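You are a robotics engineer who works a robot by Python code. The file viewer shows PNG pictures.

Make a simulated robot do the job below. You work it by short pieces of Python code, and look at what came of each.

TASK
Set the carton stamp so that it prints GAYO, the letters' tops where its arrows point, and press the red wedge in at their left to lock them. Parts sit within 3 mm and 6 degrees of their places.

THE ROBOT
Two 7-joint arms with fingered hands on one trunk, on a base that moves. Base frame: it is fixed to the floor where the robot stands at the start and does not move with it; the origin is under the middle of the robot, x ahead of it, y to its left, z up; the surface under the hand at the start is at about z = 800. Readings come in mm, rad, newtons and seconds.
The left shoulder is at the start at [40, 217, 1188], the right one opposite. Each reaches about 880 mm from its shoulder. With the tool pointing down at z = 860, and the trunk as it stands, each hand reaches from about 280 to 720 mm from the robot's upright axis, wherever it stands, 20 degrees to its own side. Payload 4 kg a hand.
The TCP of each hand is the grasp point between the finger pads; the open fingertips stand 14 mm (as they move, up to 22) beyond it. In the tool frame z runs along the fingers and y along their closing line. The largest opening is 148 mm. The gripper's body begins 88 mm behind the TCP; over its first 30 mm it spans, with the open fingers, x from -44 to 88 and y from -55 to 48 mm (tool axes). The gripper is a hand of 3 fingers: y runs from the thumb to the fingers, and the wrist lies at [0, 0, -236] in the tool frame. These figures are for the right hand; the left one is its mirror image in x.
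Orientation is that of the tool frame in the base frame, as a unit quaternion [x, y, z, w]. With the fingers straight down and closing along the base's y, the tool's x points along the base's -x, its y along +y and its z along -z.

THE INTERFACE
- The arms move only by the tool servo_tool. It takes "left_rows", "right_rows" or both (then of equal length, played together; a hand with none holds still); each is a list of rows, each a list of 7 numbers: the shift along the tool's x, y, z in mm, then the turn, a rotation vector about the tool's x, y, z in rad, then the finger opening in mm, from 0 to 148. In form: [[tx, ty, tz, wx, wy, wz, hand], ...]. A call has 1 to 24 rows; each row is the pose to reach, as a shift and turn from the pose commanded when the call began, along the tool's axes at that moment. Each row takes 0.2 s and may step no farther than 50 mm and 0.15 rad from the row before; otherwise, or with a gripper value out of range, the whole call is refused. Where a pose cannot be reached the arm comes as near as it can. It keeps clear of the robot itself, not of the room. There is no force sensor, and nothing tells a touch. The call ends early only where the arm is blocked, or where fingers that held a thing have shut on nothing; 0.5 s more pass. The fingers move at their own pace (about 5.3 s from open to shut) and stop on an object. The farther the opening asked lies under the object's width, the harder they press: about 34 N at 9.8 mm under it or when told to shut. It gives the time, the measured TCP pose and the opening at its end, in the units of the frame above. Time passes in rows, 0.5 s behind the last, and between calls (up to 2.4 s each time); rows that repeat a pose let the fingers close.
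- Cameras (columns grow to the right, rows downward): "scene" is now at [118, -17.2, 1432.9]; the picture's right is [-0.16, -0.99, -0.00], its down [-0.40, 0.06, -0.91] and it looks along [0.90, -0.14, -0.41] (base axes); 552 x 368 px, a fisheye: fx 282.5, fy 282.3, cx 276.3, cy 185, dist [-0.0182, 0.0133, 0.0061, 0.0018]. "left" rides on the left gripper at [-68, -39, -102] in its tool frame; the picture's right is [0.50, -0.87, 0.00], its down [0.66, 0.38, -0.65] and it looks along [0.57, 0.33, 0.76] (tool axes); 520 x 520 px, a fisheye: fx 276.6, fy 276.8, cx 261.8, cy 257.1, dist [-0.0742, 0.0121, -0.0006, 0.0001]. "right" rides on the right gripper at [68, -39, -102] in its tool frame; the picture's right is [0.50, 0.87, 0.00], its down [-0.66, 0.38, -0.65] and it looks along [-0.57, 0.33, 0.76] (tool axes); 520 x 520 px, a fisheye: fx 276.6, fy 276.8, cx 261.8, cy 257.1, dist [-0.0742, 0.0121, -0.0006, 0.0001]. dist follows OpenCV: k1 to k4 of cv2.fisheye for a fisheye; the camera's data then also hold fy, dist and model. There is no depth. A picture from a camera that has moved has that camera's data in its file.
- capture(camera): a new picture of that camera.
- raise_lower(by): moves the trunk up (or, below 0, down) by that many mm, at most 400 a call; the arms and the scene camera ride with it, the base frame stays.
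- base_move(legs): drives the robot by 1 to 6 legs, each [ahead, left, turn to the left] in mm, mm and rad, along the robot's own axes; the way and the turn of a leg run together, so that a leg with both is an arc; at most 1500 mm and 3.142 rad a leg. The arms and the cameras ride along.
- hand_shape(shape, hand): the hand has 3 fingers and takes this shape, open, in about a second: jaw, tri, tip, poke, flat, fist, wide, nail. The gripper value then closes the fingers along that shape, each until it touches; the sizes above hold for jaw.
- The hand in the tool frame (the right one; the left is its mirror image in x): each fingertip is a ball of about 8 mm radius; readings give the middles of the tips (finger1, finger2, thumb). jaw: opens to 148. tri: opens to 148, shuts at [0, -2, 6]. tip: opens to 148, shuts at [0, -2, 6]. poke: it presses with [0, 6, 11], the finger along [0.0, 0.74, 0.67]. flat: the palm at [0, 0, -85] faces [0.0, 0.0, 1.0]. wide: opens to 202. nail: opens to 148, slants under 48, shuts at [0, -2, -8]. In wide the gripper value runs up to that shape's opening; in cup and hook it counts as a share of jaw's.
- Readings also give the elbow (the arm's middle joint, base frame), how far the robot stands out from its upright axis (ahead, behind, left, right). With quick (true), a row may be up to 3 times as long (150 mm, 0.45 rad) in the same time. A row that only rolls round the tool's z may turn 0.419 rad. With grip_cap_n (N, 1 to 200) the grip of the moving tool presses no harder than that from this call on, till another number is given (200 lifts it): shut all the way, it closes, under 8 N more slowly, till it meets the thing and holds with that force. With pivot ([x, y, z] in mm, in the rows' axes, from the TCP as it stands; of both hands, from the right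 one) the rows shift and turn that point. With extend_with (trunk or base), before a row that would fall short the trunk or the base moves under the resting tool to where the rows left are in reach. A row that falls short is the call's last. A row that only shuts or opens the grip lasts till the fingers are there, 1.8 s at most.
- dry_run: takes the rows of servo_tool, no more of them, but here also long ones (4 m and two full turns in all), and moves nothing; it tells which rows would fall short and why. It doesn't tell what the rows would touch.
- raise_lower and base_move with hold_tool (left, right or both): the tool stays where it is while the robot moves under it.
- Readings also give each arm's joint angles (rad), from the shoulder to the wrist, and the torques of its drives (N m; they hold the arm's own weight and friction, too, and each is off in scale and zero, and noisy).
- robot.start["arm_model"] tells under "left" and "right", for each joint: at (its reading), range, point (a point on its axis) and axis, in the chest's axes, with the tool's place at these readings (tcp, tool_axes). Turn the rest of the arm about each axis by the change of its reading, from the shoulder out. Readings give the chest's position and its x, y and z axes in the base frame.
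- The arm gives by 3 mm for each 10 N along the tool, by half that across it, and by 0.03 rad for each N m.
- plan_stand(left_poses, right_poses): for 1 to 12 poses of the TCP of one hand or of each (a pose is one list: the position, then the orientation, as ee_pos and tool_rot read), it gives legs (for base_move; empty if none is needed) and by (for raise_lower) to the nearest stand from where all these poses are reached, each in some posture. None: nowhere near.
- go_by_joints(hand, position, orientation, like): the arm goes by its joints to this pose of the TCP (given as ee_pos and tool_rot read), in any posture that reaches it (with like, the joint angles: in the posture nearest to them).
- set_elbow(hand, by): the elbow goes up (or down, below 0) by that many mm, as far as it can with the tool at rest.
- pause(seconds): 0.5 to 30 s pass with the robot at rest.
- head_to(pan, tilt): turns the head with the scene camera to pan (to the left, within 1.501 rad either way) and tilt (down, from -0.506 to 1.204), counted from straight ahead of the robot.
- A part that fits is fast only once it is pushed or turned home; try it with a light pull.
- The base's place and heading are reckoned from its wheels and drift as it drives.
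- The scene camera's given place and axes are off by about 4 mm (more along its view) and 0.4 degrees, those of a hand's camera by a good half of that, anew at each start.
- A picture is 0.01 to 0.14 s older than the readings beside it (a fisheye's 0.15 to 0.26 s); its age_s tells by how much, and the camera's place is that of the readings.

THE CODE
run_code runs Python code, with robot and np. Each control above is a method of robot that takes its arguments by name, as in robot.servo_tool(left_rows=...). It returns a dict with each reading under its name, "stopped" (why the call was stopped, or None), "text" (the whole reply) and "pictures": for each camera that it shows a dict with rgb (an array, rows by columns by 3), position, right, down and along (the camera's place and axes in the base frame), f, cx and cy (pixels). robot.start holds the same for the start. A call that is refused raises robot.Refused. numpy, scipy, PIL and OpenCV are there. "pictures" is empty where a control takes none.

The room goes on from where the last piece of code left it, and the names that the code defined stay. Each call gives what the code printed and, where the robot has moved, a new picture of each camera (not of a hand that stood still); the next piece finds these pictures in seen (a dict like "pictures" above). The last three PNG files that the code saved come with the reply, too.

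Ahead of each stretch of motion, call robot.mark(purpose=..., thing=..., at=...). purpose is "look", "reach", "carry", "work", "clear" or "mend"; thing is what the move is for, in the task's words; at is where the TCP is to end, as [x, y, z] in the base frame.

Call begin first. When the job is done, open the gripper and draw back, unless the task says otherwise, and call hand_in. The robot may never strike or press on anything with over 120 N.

Request:
begin()

```text
The code runs in /workdir/runs/start0.
time_s: 0.0
left_ee_pos: [522.9, 2.4, 1143.7]
left_tool_rot: [0.001, 1.0, 0.0, 0.0]
left_finger_gap: 148.0
left_shape: jaw
left_fingertips: [[-70.7, 40.8, 5.9], [71.2, 41.2, 5.6], [0.5, -83.0, 6.2]]
left_joint angles: [2.269, 0.052, -2.161, 1.262, -1.23, 1.656, -1.161]
left_joint torques: [16.05, 2.52, 4.54, -4.42, -0.05, -0.13, 0.15]
left_elbow: [331.7, 206.8, 1409.0]
right_ee_pos: [361.0, -378.1, 1115.8]
right_tool_rot: [0.001, 1.0, 0.0, 0.001]
right_finger_gap: 147.7
right_shape: jaw
right_fingertips: [[71.3, 41.6, 5.3], [-71.6, 41.0, 5.3], [-0.1, -82.1, 5.8]]
right_joint angles: [-0.213, 2.192, 0.326, 2.059, -1.48, 1.611, 1.686]
right_joint torques: [8.23, 10.33, 5.08, -2.74, -0.06, -0.03, -0.05]
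right_elbow: [111.8, -507.8, 1398.4]
trunk travel left (down, up): [-359.0, 147.0]
robot x, y, heading: [-0.9, -1.4, 0.001]
stands out: [617.0, 276.0, 285.0, 592.0]
chest position: [4.3, -2.2, 1188.0]
chest axes: [[1.0, 0.0, -0.0039], [0.0, 1.0, 0.0018], [0.0039, -0.0018, 1.0]]
head pan, tilt: [-0.157, 0.415]
at 0 s; pictures: scene, right, left
```

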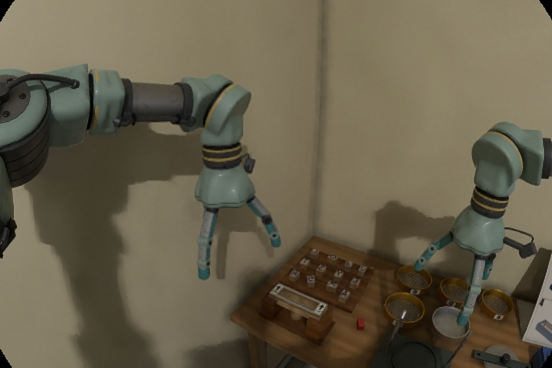

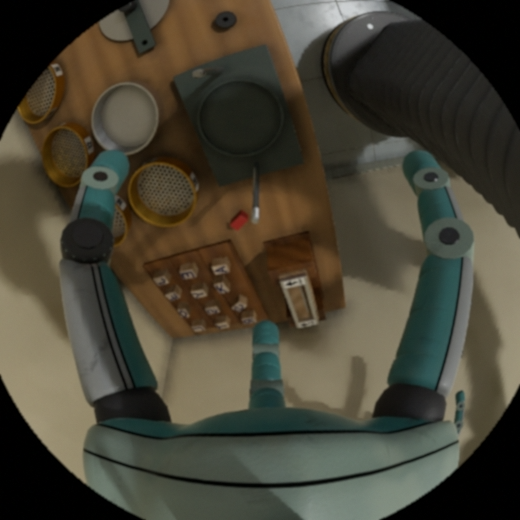

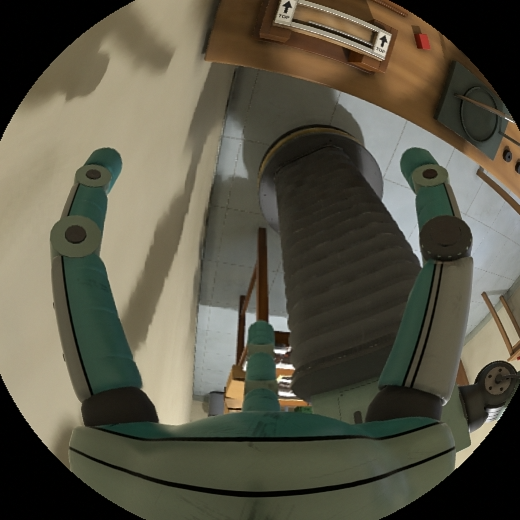

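```python
from PIL import Image
import cv2, json
print(robot.start.keys())
for k,p in robot.start['pictures'].items():
    print(k,{a:(b if a!='rgb' else b.shape) for a,b in p.items()})
print(robot.start['arm_model'])
def crop(p,box,s,name):
    im=Image.fromarray(np.asarray(p['rgb']).astype(np.uint8)).crop(box)
    im=im.resize((int(im.width*s),int(im.height*s)),Image.BICUBIC); im.save(name)
P0=robot.start['pictures']
crop(P0['scene'],(220,220,440,368),5,'a.png')
crop(P0['right'],(130,190,350,350),5,'b.png')
crop(P0['left'],(230,0,450,100),5,'c.png')
print([m for m in dir(robot) if not m.startswith('_')])
```

```text
dict_keys(['stopped', 'text', 'time_s', 'left_ee_pos', 'left_tool_rot', 'left_finger_gap', 'left_shape', 'left_fingertips', 'left_joint angles', 'left_joint torques', 'left_elbow', 'right_ee_pos', 'right_tool_rot', 'right_finger_gap', 'right_shape', 'right_fingertips', 'right_joint angles', 'right_joint torques', 'right_elbow', 'trunk travel left (down, up)', 'robot x, y, heading', 'stands out', 'chest position', 'chest axes', 'head pan, tilt', 'pictures', 'arm_model'])
scene {'position': array([ 118. ,  -17.2, 1432.9]), 'right': array([-0.1559, -0.9878, -0.0011]), 'down': array([-0.4016,  0.0645, -0.9135]), 'along': array([ 0.9024, -0.142 , -0.4067]), 'f': 282.5, 'cx': 276.3, 'cy': 185.0, 'fy': 282.3, 'dist': array([-0.0182,  0.0133,  0.0061,  0.0018]), 'model': 'fisheye', 'age_s': 0.196, 'rgb': (368, 552, 3)}
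right {'position': array([ 292.4, -415.8, 1216.4]), 'right': array([-0.4992,  0.8665,  0.0023]), 'down': array([0.6563, 0.3763, 0.654 ]), 'along': array([ 0.5658,  0.3279, -0.7565]), 'f': 276.6, 'cx': 261.8, 'cy': 257.1, 'fy': 276.8, 'dist': array([-0.0742,  0.0121, -0.0006,  0.0001]), 'model': 'fisheye', 'age_s': 0.225, 'rgb': (520, 520, 3)}
left {'position': array([ 589.2,  -38.6, 1245.6]), 'right': array([-0.4981, -0.8671, -0.0011]), 'down': array([-0.656 ,  0.376 ,  0.6543]), 'along': array([-0.5669,  0.3266, -0.7562]), 'f': 276.6, 'cx': 261.8, 'cy': 257.1, 'fy': 276.8, 'dist': array([-0.0742,  0.0121, -0.0006,  0.0001]), 'model': 'fisheye', 'age_s': 0.208, 'rgb': (520, 520, 3)}
{'left': {'at': [2.2698, 0.05149, -2.15984, 1.26135, -1.23028, 1.65597, -1.15995], 'range': [[-1.15192, 2.96706], [-0.40143, 2.56563], [-2.56563, 2.56563], [0.03491, 2.51327], [-2.86234, 2.86234], [-2.86234, 2.86234], [-3.00197, 3.00197]], 'point': [[35.4, 148.5, 0.7], [35.4, 218.7, 0.6], [118.9, 224.4, 71.3], [325.5, 212.9, 224.4], [397.5, 153.1, 230.6], [511.8, 6.6, 196.7], [512.3, 6.4, 141.7]], 'axis': [[0.0, -1.0, 0.0018], [-0.6464, 0.0014, 0.763], [-0.762, -0.0527, -0.6454], [0.5156, 0.5537, -0.6539], [-0.6052, 0.7756, 0.1795], [0.3414, 0.7955, 0.5006], [-0.0077, 0.0028, 1.0]], 'slides': [False, False, False, False, False, False, False], 'tcp': [513.7, 5.9, -39.0], 'tool_axes': [[-1.0, -0.0008, -0.0077], [-0.0008, 1.0, -0.0028], [0.0077, -0.0028, -1.0]]}, 'right': {'at': [-0.21241, 2.19196, 0.32673, 2.05862, -1.48039, 1.61042, 1.68616], 'range': [[-1.15192, 2.96706], [-0.40143, 2.56563], [-2.56563, 2.56563], [0.03491, 2.51327], [-2.86234, 2.86234], [-2.86234, 2.86234], [-3.00197, 3.00197]], 'point': [[35.4, -144.3, 1.2], [35.4, -214.5, 1.3], [48.6, -303.4, 63.9], [108.9, -505.5, 211.6],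 [197.9, -475.9, 208.4], [350.8, -372.8, 167.7], [351.2, -372.9, 112.7]], 'axis': [[0.0, -1.0, 0.0018], [-0.9783, 0.0004, 0.207], [0.1205, -0.8121, 0.5709], [-0.1545, 0.5527, 0.8189], [0.8097, 0.5458, -0.2156], [-0.0953, 0.8593, -0.5025], [0.0073, -0.0019, -1.0]], 'slides': [False, False, False, False, False, False, False], 'tcp': [352.6, -373.2, -68.0], 'tool_axes': [[-1.0, 0.0008, -0.0073], [0.0009, 1.0, -0.0019], [0.0073, -0.0019, -1.0]]}}
['Refused', 'start']
at 0 s; pictures: a.png, b.png, c.png
```

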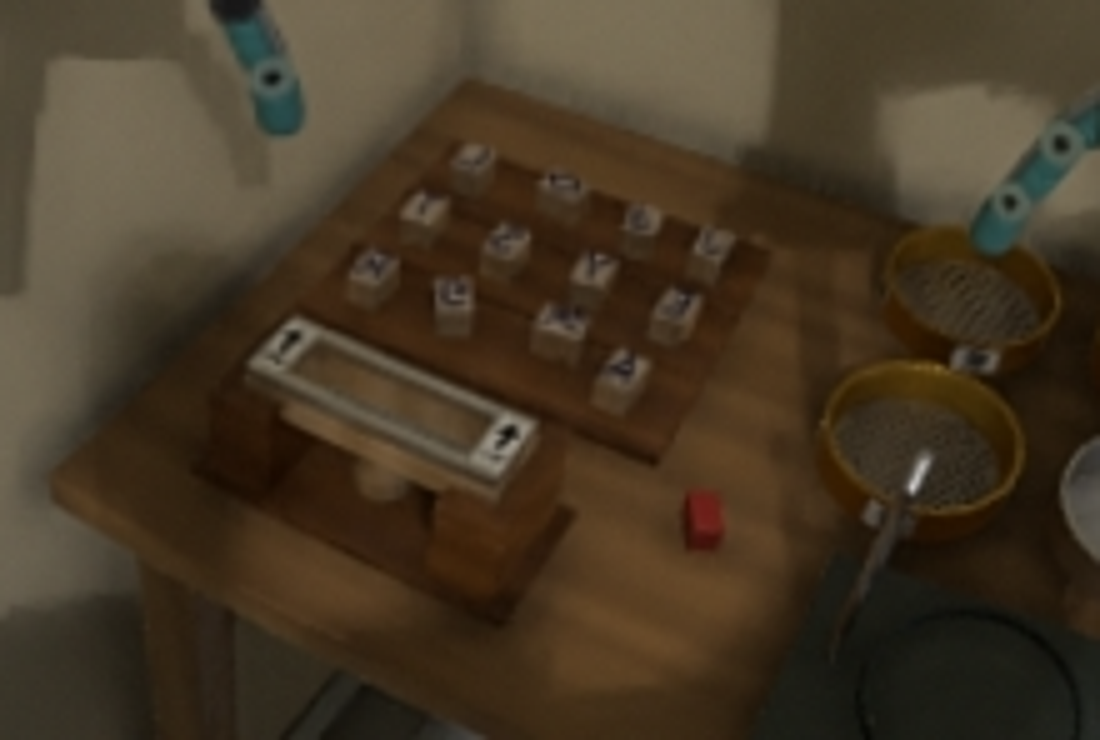

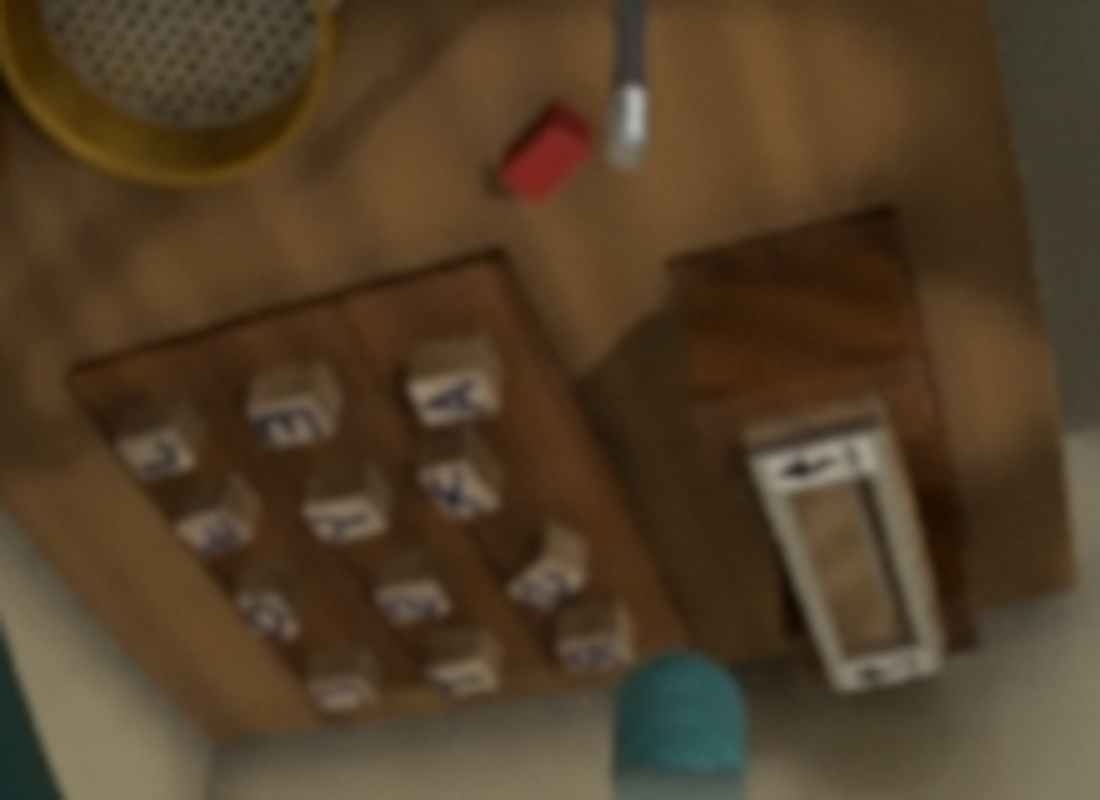

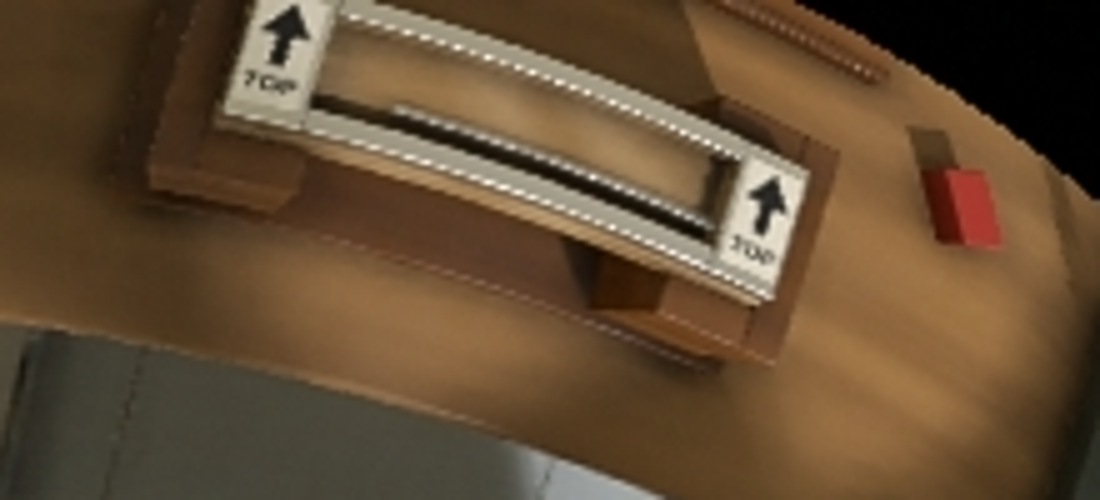

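```python
from scipy.spatial.transform import Rotation as Rot
from scipy.optimize import least_squares
def camR(p):
    R=np.array([p['right'],p['down'],p['along']],float).T
    u,s,vt=np.linalg.svd(R); return u@vt
def proj(p,X):
    X=np.asarray(X,float); c=(X-np.asarray(p['position']))@camR(p)
    r=np.hypot(c[...,0],c[...,1]); th=np.arctan2(r,c[...,2]); k=p['dist']
    td=th*(1+k[0]*th**2+k[1]*th**4+k[2]*th**6+k[3]*th**8)
    s=td/np.maximum(r,1e-9)
    return np.stack([p['f']*c[...,0]*s+p['cx'],p['fy']*c[...,1]*s+p['cy']],-1)
def ray(p,uv):
    x=(uv[0]-p['cx'])/p['f']; y=(uv[1]-p['cy'])/p['fy']; td=np.hypot(x,y); k=p['dist']; th=td
    for i in range(30):
        th=th-(th*(1+k[0]*th**2+k[1]*th**4+k[2]*th**6+k[3]*th**8)-td)/(1+3*k[0]*th**2+5*k[1]*th**4+7*k[2]*th**6+9*k[3]*th**8)
    d=np.array([np.sin(th)*x/td,np.sin(th)*y/td,np.cos(th)])
    return camR(p)@d
def onz(p,uv,z):
    d=ray(p,uv); o=np.asarray(p['position']); return o+d*(z-o[2])/d[2]
def tri(obs):
    A=np.zeros((3,3));b=np.zeros(3)
    for p,uv in obs:
        d=ray(p,uv);M=np.eye(3)-np.outer(d,d);A+=M;b+=M@np.asarray(p['position'])
    X=np.linalg.solve(A,b)
    return X,[np.round(proj(p,X)-uv,1) for p,uv in obs]
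def uc(box,s,x,y): return np.array([box[0]+(x+.5)/s-.5,box[1]+(y+.5)/s-.5])
S,Rr,L=P0['scene'],P0['right'],P0['left']
bs,br,bl=(220,220),(130,190),(230,0)
np.set_printoptions(precision=2,suppress=True,linewidth=150)
print('arrowR',tri([(S,uc(bs,5,506,437)),(Rr,uc(br,5,808,466)),(L,uc(bl,5,768,203))]))
print('arrowL',tri([(S,uc(bs,5,289,342)),(Rr,uc(br,5,880,673)),(L,uc(bl,5,285,34))]))
print('wedge top',tri([(S,uc(bs,5,705,511)),(Rr,uc(br,5,546,158)),(L,uc(bl,5,972,207))]))
print('table corner',tri([(S,uc(bs,5,50,478)),(Rr,uc(br,5,1075,585)),(L,(205,59))]))
print('table corner far',tri([(S,uc(bs,5,468,79)),(Rr,uc(br,5,215,738))]))
print('A',tri([(S,uc(bs,5,625,366)),(Rr,uc(br,5,453,400))]))
print('Y',tri([(S,uc(bs,5,595,267)),(Rr,uc(br,5,345,520))]))
print('tray corner',tri([(S,uc(bs,5,659,452)),(Rr,uc(br,5,500,258))]))
def ortho(p,c,z,half,res,ang=0,name=None,grid=None,gain=1):
    # picture up = heading ang, centre c
    if np.isscalar(half): half=(half,half)
    nx=int(2*half[0]*res);ny=int(2*half[1]*res)
    u=(np.arange(nx)+.5)/res-half[0]; v=(np.arange(ny)+.5)/res-half[1]
    U,V=np.meshgrid(u,v)
    f=np.array([np.cos(ang),np.sin(ang)]); r=np.array([np.sin(ang),-np.cos(ang)])
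    XY=np.asarray(c)[:2]+U[...,None]*r-V[...,None]*f
    X=np.concatenate([XY,np.full(U.shape+(1,),z)],-1)
    uv=proj(p,X).astype(np.float32)
    im=cv2.remap(np.asarray(p['rgb']).astype(np.float32),uv[...,0],uv[...,1],cv2.INTER_CUBIC)
    im=np.clip(im*gain,0,255).astype(np.uint8)
    if name: Image.fromarray(im).save(name)
    return im
```

```text
arrowR (array([ 564.63, -201.67,  890.52]), [array([1. , 0.2]), array([-0.9,  1.2]), array([-1.7,  1.1])])
arrowL (array([ 651.93, -106.01,  891.71]), [array([0.8, 0.2]), array([-1. ,  0.9]), array([-1.8,  1.8])])
wedge top (array([ 543.23, -317.73,  817.23]), [array([1. , 0.4]), array([-0.7,  1.6]), array([-1.2,  0.5])])
table corner (array([649.67,  31.56, 795.94]), [array([0.7, 0.8]), array([-0.7,  0.9]), array([-1.1,  1.1])])
table corner far (array([1014.49, -307.08,  796.53]), [array([-0. ,  0.3]), array([-0.2,  0.3])])
A (array([ 649.91, -302.66,  832.08]), [array([0.1, 0.6]), array([-0.4,  0.9])])
Y (array([ 740.28, -314.62,  831.09]), [array([0. , 0.5]), array([-0.3,  0.7])])
tray corner (array([ 597.93, -309.9 ,  807.35]), [array([0.2, 1. ]), array([-0.6,  1.5])])
at 0 s; pictures: none, as the robot has not moved
```

```python
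ang=np.radians(-42.4)
def avgcap(cam,n=8):
    ps=[robot.capture(camera=cam)['pictures'][cam] for i in range(n)]
    p=dict(ps[-1]); p['rgb']=np.mean([q['rgb'].astype(float) for q in ps],0); return p
S=avgcap('scene');Rr=avgcap('right');L=avgcap('left')
ortho(S,(760,-290),832,(160,130),3.5,ang,'a.png',gain=1.8)
ortho(Rr,(760,-290),832,(160,130),3.5,ang,'b.png',gain=1.8)
ortho(S,(560,-420),800,(600,400),1,ang,'c.png',gain=1.8)
print(robot.capture(camera='scene')['text'])
```

```text
taken
at 0 s; pictures: a.png, b.png, c.png
```

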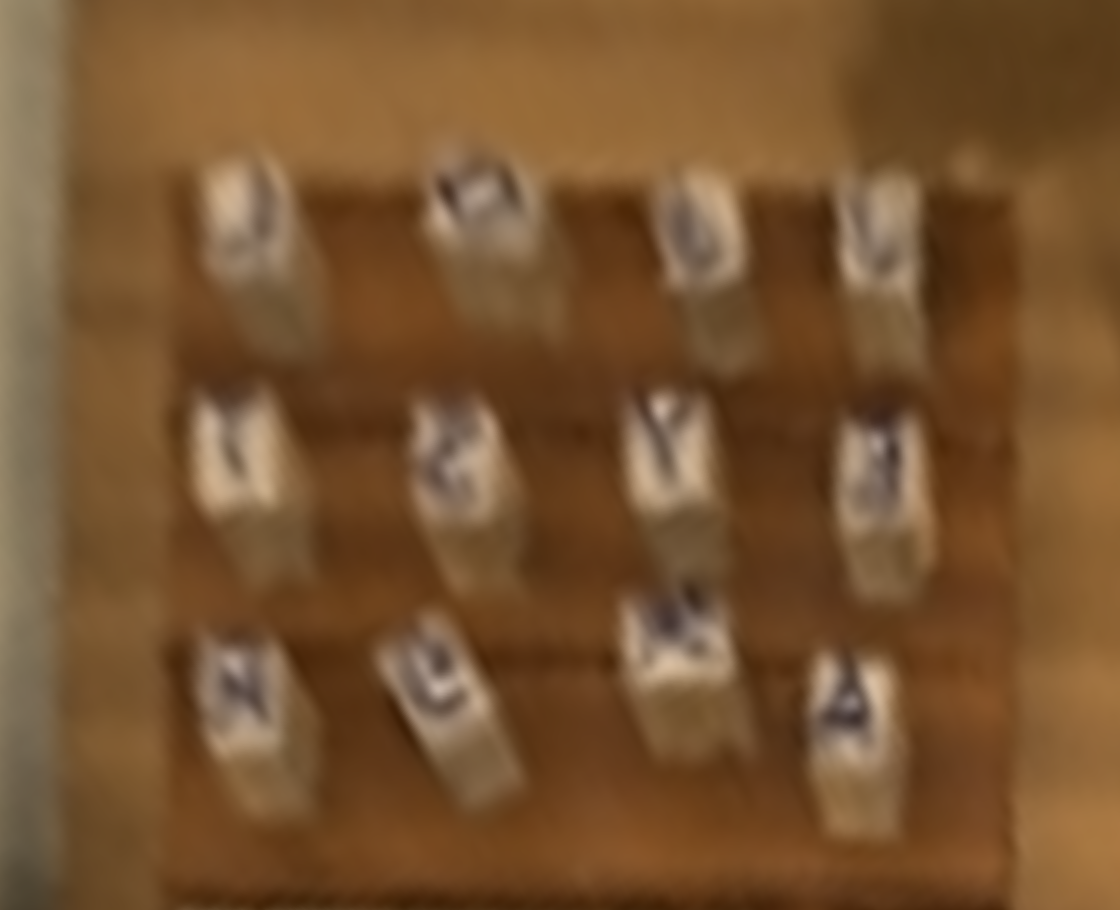

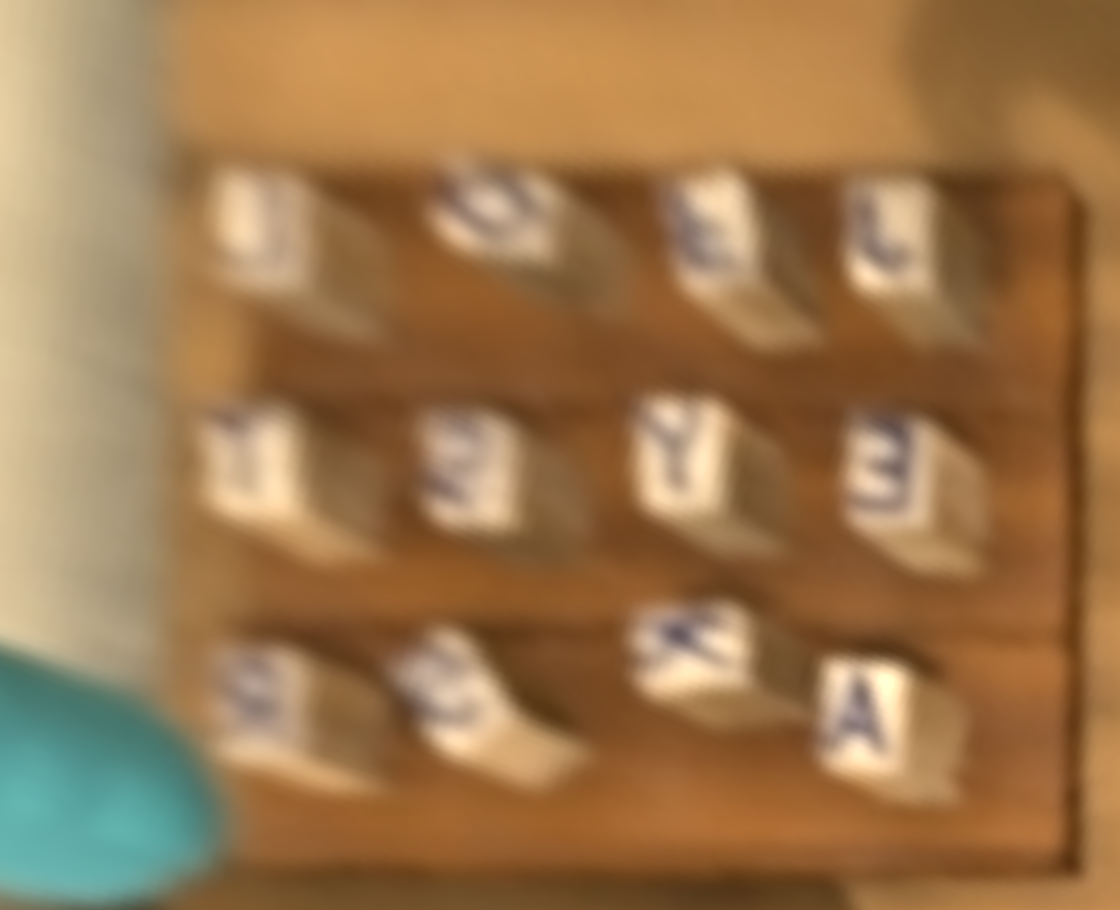

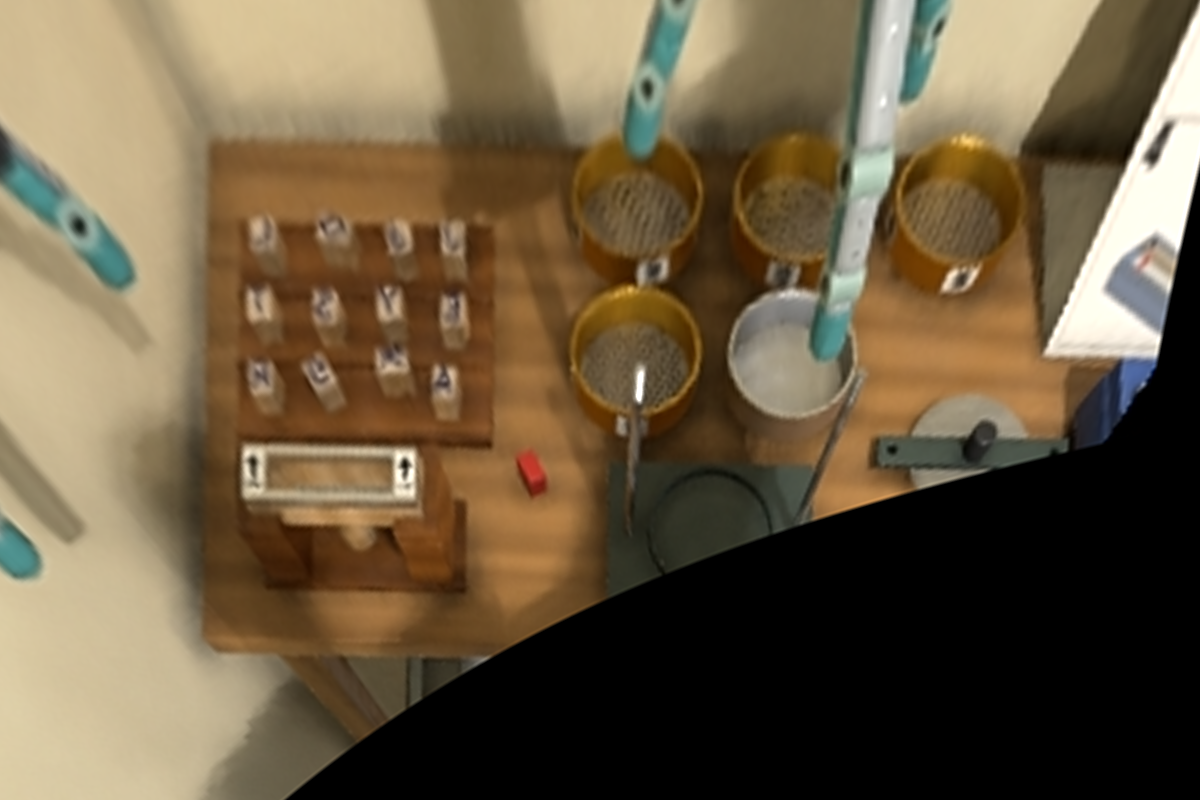

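```python
Fw=np.array([np.cos(ang),np.sin(ang),0]);Lf=np.array([-np.sin(ang),np.cos(ang),0]);Z=np.array([0,0,1.])
def T(X): X=np.asarray(X); return np.array([X@Fw,X@Lf,X[2]])
def B(f,l,z): return f*Fw+l*Lf+z*Z
def Rtool(yaw_deg):
    # fingers down, tool x = table forward turned by yaw (ccw), tool y = table right
    a=ang+np.radians(yaw_deg); x=np.array([np.cos(a),np.sin(a),0]); z=-Z; return np.array([x,np.cross(z,x),z]).T
def Q(R): return Rot.from_matrix(R).as_quat()
print('rod top',T(tri([(S,uc(bs,5,922,456)),(Rr,uc(br,5,625,160))])[0]))
poses=[list(B(830,320,830))+list(Q(Rtool(-80))),list(B(830,320,950))+list(Q(Rtool(-80))),list(B(690,335,830))+list(Q(Rtool(30))),list(B(552,296,900))+list(Q(Rtool(0))),list(B(552,345,960))+list(Q(Rtool(0))),list(B(615,131,820))+list(Q(Rtool(15)))]
poses=[[float(v) for v in p] for p in poses]
print(robot.plan_stand(left_poses=poses)['text'])
print(robot.plan_stand(right_poses=poses)['text'])
robot.mark(purpose='look',thing='carton stamp',at=[523,2,1144])
r=robot.head_to(pan=-0.5,tilt=0.85)
print(r['text'])
S1=avgcap('scene')
crop(S1,(0,0,552,368),2.5,'a.png')
```

```text
rod top [551.17  39.34 976.73]
legs: [[225.0, -75.0, 0.0], [0.0, 0.0, -1.047]]
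by: -200.0
legs: [[225.0, 0.0, 0.0], [0.0, 0.0, 0.262]]
by: 0.0
time_s: 1.3
left_ee_pos: [522.6, 2.4, 1143.5]
left_tool_rot: [0.001, 1.0, 0.001, -0.001]
left_finger_gap: 148.0
left_shape: jaw
left_fingertips: [[-70.7, 40.8, 5.9], [71.2, 41.2, 5.6], [0.5, -83.0, 6.2]]
left_joint angles: [2.269, 0.051, -2.161, 1.262, -1.23, 1.658, -1.161]
left_joint torques: [16.04, 2.28, 4.41, -4.3, -0.05, -0.12, 0.13]
left_elbow: [331.7, 206.8, 1409.0]
right_ee_pos: [360.8, -377.9, 1115.5]
right_tool_rot: [0.001, 1.0, 0.0, 0.0]
right_finger_gap: 147.7
right_shape: jaw
right_fingertips: [[71.3, 41.6, 5.3], [-71.6, 41.0, 5.3], [-0.1, -82.1, 5.8]]
right_joint angles: [-0.213, 2.192, 0.326, 2.059, -1.48, 1.611, 1.686]
right_joint torques: [8.0, 10.49, 5.11, -2.77, -0.09, 0.0, -0.07]
right_elbow: [111.8, -507.8, 1398.4]
trunk travel left (down, up): [-359.0, 147.0]
robot x, y, heading: [-0.9, -1.4, 0.001]
stands out: [617.0, 276.0, 285.0, 592.0]
chest position: [4.3, -2.2, 1188.0]
chest axes: [[1.0, 0.0, -0.0039], [0.0, 1.0, 0.0018], [0.0039, -0.0018, 1.0]]
head pan, tilt: [-0.499, 0.85]
at 1 s; pictures: scene, a.png
```

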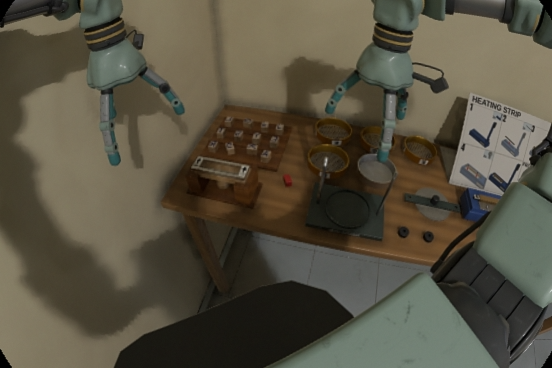

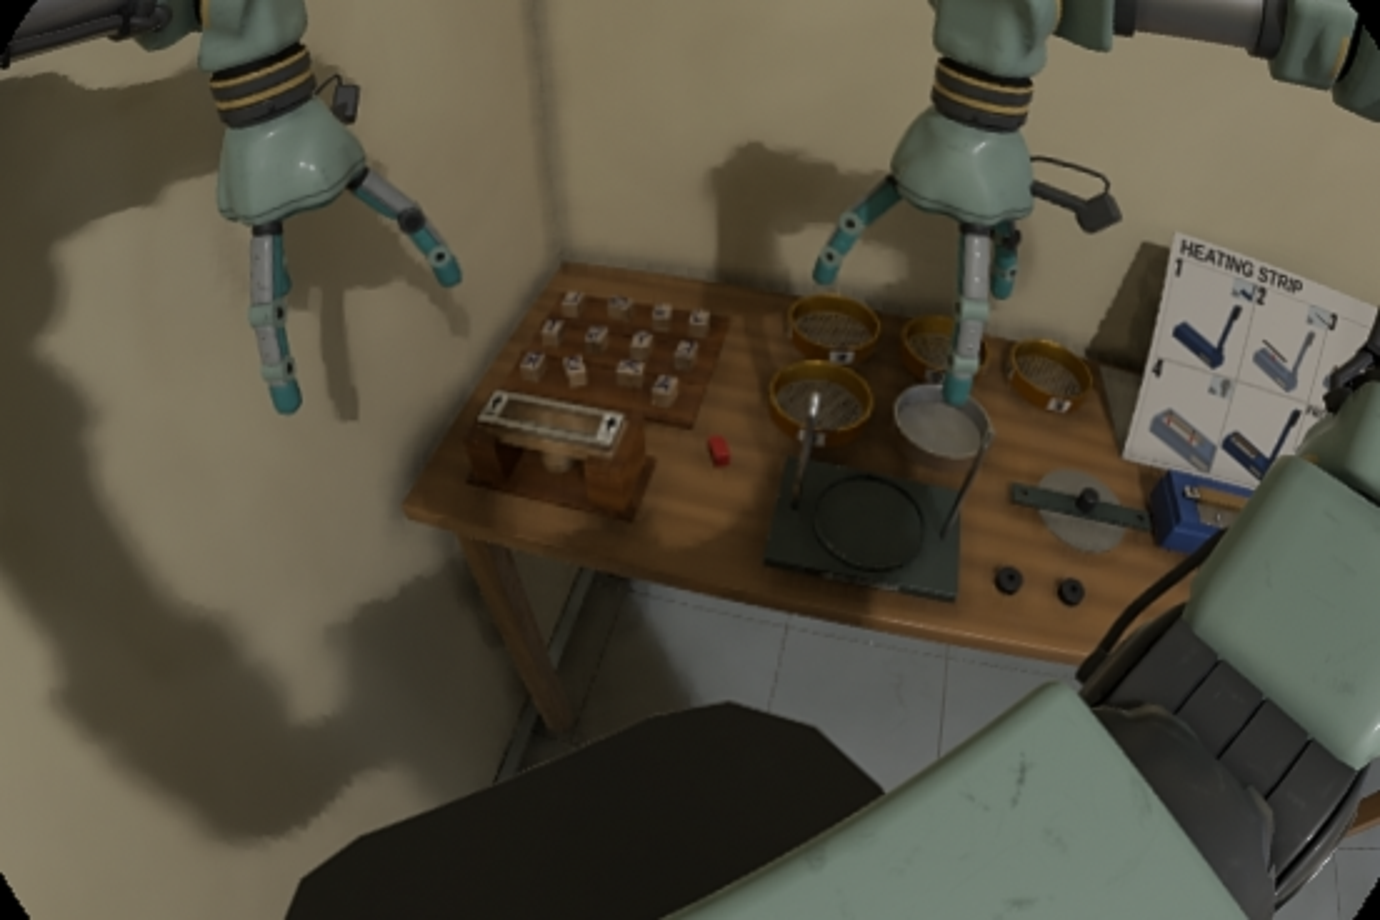

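```python
b0=(0,0)
for xy in [(598,578),(556,660),(578,572),(497,780),(562,735)]:
    print(xy,T(onz(S1,uc(b0,2.5,*xy),0)))
print('corner top',[T(S1['position']+ray(S1,uc(b0,2.5,*xy))*t) for xy in [(560,240),(535,10)] for t in (950,1000,1100,1150)])
print('left cam floor line',[T(onz(L,uv,0)) for uv in [(236,70),(215,170),(203,280)]])
print('corner tri',T(tri([(S1,uc(b0,2.5,563,255)),(Rr,(173,341))])[0]))
AM=robot.start['arm_model']
def fk(hand,q):
    m=AM[hand];R=np.eye(3);t=np.zeros(3);pts=[]
    for i in range(7):
        p=np.array(m['point'][i]);a=np.array(m['axis'][i]);a/=np.linalg.norm(a)
        pts.append(R@p+t)
        Ri=Rot.from_rotvec(a*(q[i]-m['at'][i])).as_matrix()
        t=R@(p-Ri@p)+t;R=R@Ri
    return R@np.array(m['tcp'])+t,R@np.array(m['tool_axes']).T,np.array(pts)
def ik(hand,X,Rw,chest,head,q0):
    Rc=Rot.from_euler('z',head).as_matrix();x=Rc.T@(np.asarray(X)-chest);Rt=Rc.T@Rw
    rg=np.array(AM[hand]['range']);q0=np.clip(q0,rg[:,0]+.06,rg[:,1]-.06)
    def res(q):
        p,R,_=fk(hand,q);return np.r_[p-x,200*Rot.from_matrix(R@Rt.T).as_rotvec(),2*(q-q0)]
    s=least_squares(res,q0,bounds=(rg[:,0]+.05,rg[:,1]-.05))
    pts=fk(hand,s.x)[2]@Rc.T+chest
    return s.x,np.linalg.norm(s.fun[:6]),pts
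tg=[('G',B(690,335,830),30),('st',B(552,260,900),0),('A',B(683,215,830),0),('Y',B(758,267,830),0),('O',B(830,320,830),-80),('O+',B(830,320,830),100),('stL',B(552,345,960),0),('W',B(615,131,820),15)]
for hand,f,l,hd,cz in [('left',200,30,-42.4,1188),('left',200,30,-42.4,1100),('left',200,0,-60,1188),('left',200,0,-30,1188),('right',170,120,0,1188),('right',170,120,15,1188)]:
    print(hand,f,l,hd,cz);q=np.array(AM[hand]['at']); 
    if hand=='left': q[6]+=2.4
    for n,X,y in tg:
        q,e,pts=ik(hand,X,Rtool(y),B(f,l,cz),np.radians(hd),q)
        print('  ',n,q,round(e,1),'elbow',T(pts[3]),'j5',T(pts[4]))
```

```text
(598, 578) [880.12 450.47   0.  ]
(556, 660) [653.3  474.61   0.  ]
(578, 572) [883.7  501.51   0.  ]
(497, 780) [354.89 503.07   0.  ]
(562, 735) [490.8  405.48   0.  ]
corner top [array([836.42, 394.62, 919.26]), array([875.33, 413.59, 894.24]), array([953.16, 451.52, 844.19]), array([992.07, 470.49, 819.17]), array([ 935.22,  441.89, 1210.59]), array([ 979.33,  463.35, 1200.9 ]), array([1067.55,  506.26, 1181.52]), array([1111.66,  527.72, 1171.83])]
left cam floor line [array([422.75, 475.36,   0.  ]), array([-92.31, 481.4 ,   0.  ]), array([-869.39,  470.18,    0.  ])]
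corner tri [940.95 443.72 822.09]
left 200 30 -42.4 1188
   G [ 1.8   0.73 -2.38  1.68 -1.72  1.07  2.63] 0.1 elbow [ 517.7   478.17 1232.62] j5 [ 588.9   444.92 1181.4 ]
   st [ 2.03  0.75 -2.41  2.32 -1.98  1.15  2.71] 0.0 elbow [ 496.03  484.41 1292.49] j5 [ 534.07  416.05 1240.74]
   A [ 1.75  0.51 -2.29  1.74 -1.79  1.09  2.42] 0.0 elbow [ 563.4   406.77 1230.05] j5 [ 620.62  352.99 1178.75]
   Y [ 1.69  0.51 -2.25  1.38 -1.63  1.17  2.  ] 0.0 elbow [ 564.75  407.9  1210.27] j5 [ 642.13  375.34 1168.42]
   O [ 1.57  0.43 -2.18  0.86 -1.52  1.33  0.13] 0.1 elbow [ 578.15  377.38 1172.72] j5 [ 668.1   375.45 1146.18]
   O+ [ 1.39  0.15 -2.17  0.08 -1.48  1.72  2.71] 22.0 elbow [ 591.53  277.79 1107.24] j5 [ 679.77  309.47 1104.31]
   stL [ 2.03  1.15 -2.12  2.29 -2.    1.63  2.17] 0.1 elbow [ 397.75  571.13 1251.54] j5 [ 465.27  508.16 1234.95]
   W [ 1.48  0.48 -1.91  1.94 -2.22  1.48  2.92] 0.0 elbow [ 571.06  390.5  1149.65] j5 [ 605.01  310.02 1115.44]
left 200 30 -42.4 1100
   G [ 2.04  0.73 -2.46  1.75 -1.59  1.17  2.54] 0.1 elbow [ 498.7   479.12 1209.51] j5 [ 575.84  444.86 1168.6 ]
   st [ 2.31  0.76 -2.41  2.33 -1.69  1.22  2.53] 0.0 elbow [ 457.21  484.95 1271.67] j5 [ 507.36  416.29 1232.05]
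   A [ 1.98  0.51 -2.33  1.81 -1.61  1.15  2.33] 0.0 elbow [ 545.42  407.76 1214.04] j5 [ 608.2   352.77 1171.24]
   Y [ 1.91  0.51 -2.32  1.45 -1.51  1.25  1.94] 0.0 elbow [ 552.31  409.34 1190.3 ] j5 [ 633.39  375.35 1157.61]
   O [ 1.77  0.45 -2.27  0.96 -1.45  1.43  0.11] 0.1 elbow [ 571.66  385.74 1149.96] j5 [ 663.68  380.07 1132.66]
   O+ [ 1.53  0.15 -2.32  0.08 -1.45  1.94  2.6 ] 29.2 elbow [ 599.06  280.03 1068.  ] j5 [ 687.22  309.61 1080.3 ]
   stL [ 2.28  1.12 -2.1   2.24 -1.83  1.81  2.03] 0.1 elbow [ 382.75  566.98 1206.73] j5 [ 453.79  505.78 1209.36]
   W [ 1.68  0.49 -1.88  2.02 -2.04  1.55  2.89] 0.0 elbow [ 569.44  396.44 1130.27] j5 [ 604.45  312.83 1106.12]
left 200 0 -60 1188
   G [ 1.95  1.31 -2.47  1.89 -1.99  1.23  2.62] 0.1 elbow [ 511.51  496.29 1207.75] j5 [ 583.57  458.66 1160.96]
   st [ 2.2   1.42 -2.52  2.46 -2.17  1.55  2.44] 11.7 elbow [ 478.75  516.68 1212.42] j5 [ 527.07  441.62 1183.63]
   A [ 1.8   1.05 -2.33  2.01 -2.04  1.2   2.5 ] 0.0 elbow [ 582.8   429.18 1214.61] j5 [ 633.69  368.31 1164.58]
   Y [ 1.78  1.06 -2.3   1.68 -1.84  1.2   2.12] 0.0 elbow [ 582.68  429.79 1210.1 ] j5 [ 654.8   390.38 1164.89]
   O [ 1.69  0.98 -2.26  1.26 -1.64  1.23  0.32] 0.1 elbow [ 599.72  408.23 1197.28] j5 [ 684.94  396.15 1159.99]
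   O+ [ 1.68  0.81 -2.52  0.88 -1.13  1.32  2.95] 38.0 elbow [ 629.4   357.99 1193.4 ] j5 [ 717.02  369.8  1162.07]
   stL [ 1.71  1.77 -1.66  2.43 -2.21  1.99  1.88] 0.1 elbow [ 370.91  557.12 1179.1 ] j5 [ 445.73  500.84 1184.85]
   W [ 1.16  0.98 -1.55  2.22 -2.49  1.76  2.86] 0.0 elbow [ 587.39  405.92 1097.54] j5 [ 615.27  318.82 1076.7 ]
left 200 0 -30 1188
   G [ 1.77  0.44 -2.41  1.42 -1.48  1.03  2.37] 0.1 elbow [ 487.12  427.38 1234.07] j5 [ 566.06  411.63 1185.92]
   st [ 2.04  0.52 -2.43  2.14 -1.77  1.    2.5 ] 0.0 elbow [ 447.55  445.5  1316.66] j5 [ 500.33  392.77 1259.8 ]
   A [ 1.75  0.26 -2.32  1.52 -1.59  1.05  2.18] 0.0 elbow [ 520.04  369.01 1232.5 ] j5 [ 589.55  329.69 1183.29]
   Y [ 1.64  0.23 -2.26  1.07 -1.47  1.21  1.72] 0.1 elbow [ 528.07  356.5  1196.97] j5 [ 614.11  342.24 1162.43]
   O [ 1.43  0.01 -2.21  0.2  -1.42  1.52 -0.33] 10.2 elbow [ 543.28  277.1  1120.29] j5 [ 631.98  307.04 1114.41]
   O+ [ 1.43 -0.   -2.24  0.18 -1.38  1.52  2.8 ] 10.2 elbow [ 543.31  275.01 1118.75] j5 [ 631.97  305.26 1113.95]
   stL [ 2.12  0.82 -2.31  2.08 -1.76  1.33  2.06] 0.1 elbow [ 364.84  518.08 1309.97] j5 [ 441.06  474.56 1276.89]
   W [ 1.64  0.23 -2.12  1.78 -1.95  1.22  2.82] 0.0 elbow [ 528.4   355.64 1197.57] j5 [ 575.84  289.19 1151.4 ]
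right 170 120 0 1188
   G [-1.1   2.52  0.53  1.89 -1.58  0.63 -0.5 ] 87.0 elbow [ 685.78   27.76 1305.42] j5 [ 705.97   97.69 1246.17]
   st [-1.1   2.52  0.76  2.26 -1.86  0.99  0.4 ] 26.9 elbow [ 683.46   31.79 1310.65] j5 [ 663.67  106.86 1257.92]
   A [-1.1   2.52  0.38  1.96 -1.64  0.66  0.05] 20.2 elbow [ 687.09   24.56 1302.62] j5 [ 705.44   84.06 1232.41]
   Y [-1.1   2.52  0.4   1.74 -1.38  0.63 -0.27] 53.4 elbow [ 686.96   24.91 1302.89] j5 [ 723.44   85.98 1241.67]
   O [-1.1   2.52  0.41  1.59 -1.26  0.59  0.97] 98.2 elbow [ 686.86   25.19 1303.11] j5 [ 734.69   85.79 1249.75]
   O+ [-1.1   2.52  0.41  1.6   2.18 -0.59  1.28] 98.2 elbow [ 686.85   25.2  1303.12] j5 [ 734.59   85.86 1249.74]
   stL [-0.99  2.52  0.63  1.96  2.57 -0.7   2.95] 107.1 elbow [ 674.05   19.87 1337.8 ] j5 [ 689.34   98.96 1289.65]
   W [-1.05  2.52  0.11  2.1   1.94 -0.39  2.95] 38.1 elbow [ 684.54   13.66 1313.14] j5 [ 699.23   53.39 1229.39]
right 170 120 15 1188
   G [-1.1   2.52  0.31  1.83 -1.44  0.63 -0.47] 11.8 elbow [ 695.23  160.04 1301.36] j5 [ 711.65  220.84 1231.79]
   st [-0.97  2.43  0.49  2.42 -2.    0.95  0.7 ] 0.1 elbow [ 696.75  121.08 1330.21] j5 [ 664.14  180.57 1265.36]
   A [-1.    2.19  0.25  2.09 -1.91  0.8   0.2 ] 0.0 elbow [ 724.03   43.86 1282.65] j5 [ 730.32  104.81 1211.57]
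   Y [-1.1   2.3   0.31  1.72 -1.46  0.78 -0.25] 0.1 elbow [ 721.06   89.22 1278.07] j5 [ 752.56  150.06 1213.93]
   O [-1.1   2.52  0.07  1.47 -0.8   0.61  0.68] 28.2 elbow [ 698.3   154.55 1298.39] j5 [ 751.25  204.08 1238.81]
   O+ [-1.1   2.52 -0.13  1.47  0.11  0.48  2.95] 57.4 elbow [ 700.72  149.1  1296.93] j5 [ 760.15  183.08 1232.74]
   stL [-0.74  2.52  0.22  2.11  2.67 -0.56  2.95] 78.4 elbow [ 664.93  109.11 1393.23] j5 [ 676.15  177.65 1330.13]
   W [-0.96  2.52 -0.34  2.23  1.81 -0.01  2.95] 39.0 elbow [ 692.73  127.68 1335.16] j5 [ 705.05  136.45 1242.54]
at 1 s; pictures: none, as the robot has not moved
```

```python
print('leg foot',T(onz(L,(479,170),0)),'chair',T(onz(L,(484,293),0)))
print('poster bottom',T(onz(S1,uc(b0,2.5,1124,459),798)))
d=ray(S1,uc(b0,2.5,1177,234))
for t in (700,800,900,950): print(T(S1['position']+d*t))
print(T(S1['position']))
# column silhouettes
for p,uvs in [(L,[(279,200),(285,280),(296,380),(372,180),(400,235),(420,265)]),(Rr,[(440,28),(490,70),(400,135),(480,200)])]:
    for uv in uvs:
        d=ray(p,uv);o=p['position'];t=-(o[:2]@d[:2])/(d[:2]@d[:2]);X=o+d*t;print(uv,X,np.hypot(*X[:2]).round())
for hand,f,l,hd,cz in [('left',235,-120,-45,1188),('left',235,-120,-45,1120),('left',220,-110,-50,1188)]:
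    print(hand,f,l,hd,cz);q=np.array(AM[hand]['at']); q[6]+=2.4
    for n,X,y in tg:
        q2,e,pts=ik(hand,X,Rtool(y),B(f,l,cz),np.radians(hd),q)
        print('  ',n,q2,round(e,1),'elbow',T(pts[3]),'j5',T(pts[4]))
im=Image.fromarray(np.clip(L['rgb']*1.5,0,255).astype(np.uint8)).resize((1040,1040),Image.BICUBIC);im.save('a.png')
ortho(L,B(200,-400,0),0,(1200,1000),.5,ang,'b.png',gain=1.5)
```

```text
leg foot [  403.47 -1028.85     0.  ] chair [ -570.49 -2129.38     0.  ]
poster bottom [ 743.19 -386.29  798.  ]
[ 675.57 -274.27 1149.32]
[ 758.21 -318.34 1114.27]
[ 840.84 -362.42 1079.21]
[ 882.16 -384.45 1061.69]
[  97.11   34.24 1394.7 ]
(279, 200) [ 73.96 176.86 245.62] 192.0
(285, 280) [ 77.66 180.94 704.53] 197.0
(296, 380) [  71.59  174.16 1008.24] 188.0
(372, 180) [  57.99 -195.87  373.9 ] 204.0
(400, 235) [  42.12 -172.33  678.89] 177.0
(420, 265) [  45.96 -178.49  811.22] 184.0
(440, 28) [-100.03 -144.93  611.18] 176.0
(490, 70) [-56.03 -53.96 748.49] 78.0
(400, 135) [223.98  34.07 456.2 ] 227.0
(480, 200) [222.94  34.4  857.52] 226.0
left 235 -120 -45 1188
   G [ 1.91  1.1  -2.52  1.63 -1.72  1.1   2.24] 0.1 elbow [ 472.94  406.27 1226.47] j5 [ 552.77  400.97 1177.51]
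   st [ 2.17  1.45 -2.43  2.32 -2.17  1.59  2.01] 0.1 elbow [ 362.94  453.46 1205.57] j5 [ 439.03  404.61 1180.61]
   A [ 1.86  0.94 -2.43  1.86 -1.87  1.09  2.17] 0.1 elbow [ 520.78  369.88 1232.28] j5 [ 588.63  333.22 1178.89]
   Y [ 1.84  0.83 -2.5   1.46 -1.52  1.03  1.77] 0.1 elbow [ 548.29  342.61 1234.08] j5 [ 627.93  333.79 1185.31]
   O [ 1.64  0.72 -2.34  0.91 -1.38  1.25 -0.11] 0.1 elbow [ 578.74  309.5  1187.68] j5 [ 665.27  330.02 1157.87]
   O+ [ 1.3   0.81 -1.47  0.9  -2.16  1.66  2.95] 0.4 elbow [ 556.35  327.79 1119.64] j5 [ 646.47  345.64 1100.7 ]
   stL [ 2.11  1.66 -2.05  2.15 -2.25  2.03  1.44] 0.1 elbow [ 299.54  462.48 1173.33] j5 [ 390.9   442.43 1180.43]
   W [ 1.64  0.92 -2.18  2.17 -2.22  1.3   2.82] 0.1 elbow [ 533.02  362.22 1189.45] j5 [ 577.83  295.23 1141.47]
left 235 -120 -45 1120
   G [ 2.1   1.15 -2.52  1.69 -1.76  1.31  2.17] 0.1 elbow [ 450.04  415.36 1184.04] j5 [ 536.85  407.22 1149.46]
   st [ 2.33  1.47 -2.32  2.34 -2.11  1.86  1.86] 0.1 elbow [ 352.47  455.32 1144.69] j5 [ 432.12  405.81 1142.94]
   A [ 2.07  0.95 -2.49  1.92 -1.78  1.2   2.09] 0.1 elbow [ 502.98  374.5  1207.84] j5 [ 576.69  335.96 1164.49]
   Y [ 2.    0.86 -2.52  1.52 -1.53  1.18  1.72] 0.1 elbow [ 530.6   350.97 1204.59] j5 [ 615.46  339.43 1166.32]
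   O [ 1.81  0.75 -2.4   0.99 -1.4   1.35 -0.12] 0.1 elbow [ 568.95  318.08 1165.52] j5 [ 658.39  335.65 1143.35]
   O+ [ 1.48  0.85 -1.6   0.99 -2.11  1.76  2.95] 0.3 elbow [ 553.35  340.06 1096.55] j5 [ 645.62  353.86 1086.81]
   stL [ 2.24  1.62 -1.95  2.12 -2.31  2.34  1.27] 0.1 elbow [ 310.88  462.01 1116.92] j5 [ 398.25  442.13 1144.68]
   W [ 1.88  0.94 -2.23  2.24 -2.06  1.34  2.77] 0.1 elbow [ 522.7   366.26 1174.89] j5 [ 571.7   297.1  1134.72]
left 220 -110 -50 1188
   G [ 1.94  1.21 -2.52  1.65 -1.78  1.15  2.26] 0.1 elbow [ 470.68  416.   1218.61] j5 [ 551.3   407.64 1171.39]
   st [ 2.11  1.57 -2.33  2.34 -2.24  1.7   1.97] 0.1 elbow [ 362.52  459.97 1182.16] j5 [ 438.98  408.65 1164.3 ]
   A [ 1.88  1.03 -2.46  1.88 -1.9   1.1   2.2 ] 0.1 elbow [ 523.93  376.06 1229.43] j5 [ 590.96  337.17 1176.59]
   Y [ 1.86  0.93 -2.52  1.49 -1.56  1.05  1.8 ] 0.1 elbow [ 549.83  350.52 1232.24] j5 [ 629.2   339.16 1183.55]
   O [ 1.66  0.82 -2.37  0.95 -1.38  1.23 -0.07] 0.1 elbow [ 580.73  317.12 1192.06] j5 [ 667.24  335.11 1160.6 ]
   O+ [ 1.21  0.9  -1.31  0.95 -2.27  1.72  2.95] 0.4 elbow [ 554.8   335.85 1109.05] j5 [ 645.77  350.85 1091.79]
   stL [ 1.99  1.75 -1.9   2.17 -2.29  2.08  1.43] 0.1 elbow [ 302.8   467.23 1164.03] j5 [ 393.49  445.42 1173.95]
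   W [ 1.66  1.   -2.2   2.18 -2.23  1.29  2.85] 0.1 elbow [ 540.21  364.1  1190.4 ] j5 [ 582.85  296.03 1141.96]
at 1 s; pictures: a.png, b.png
```

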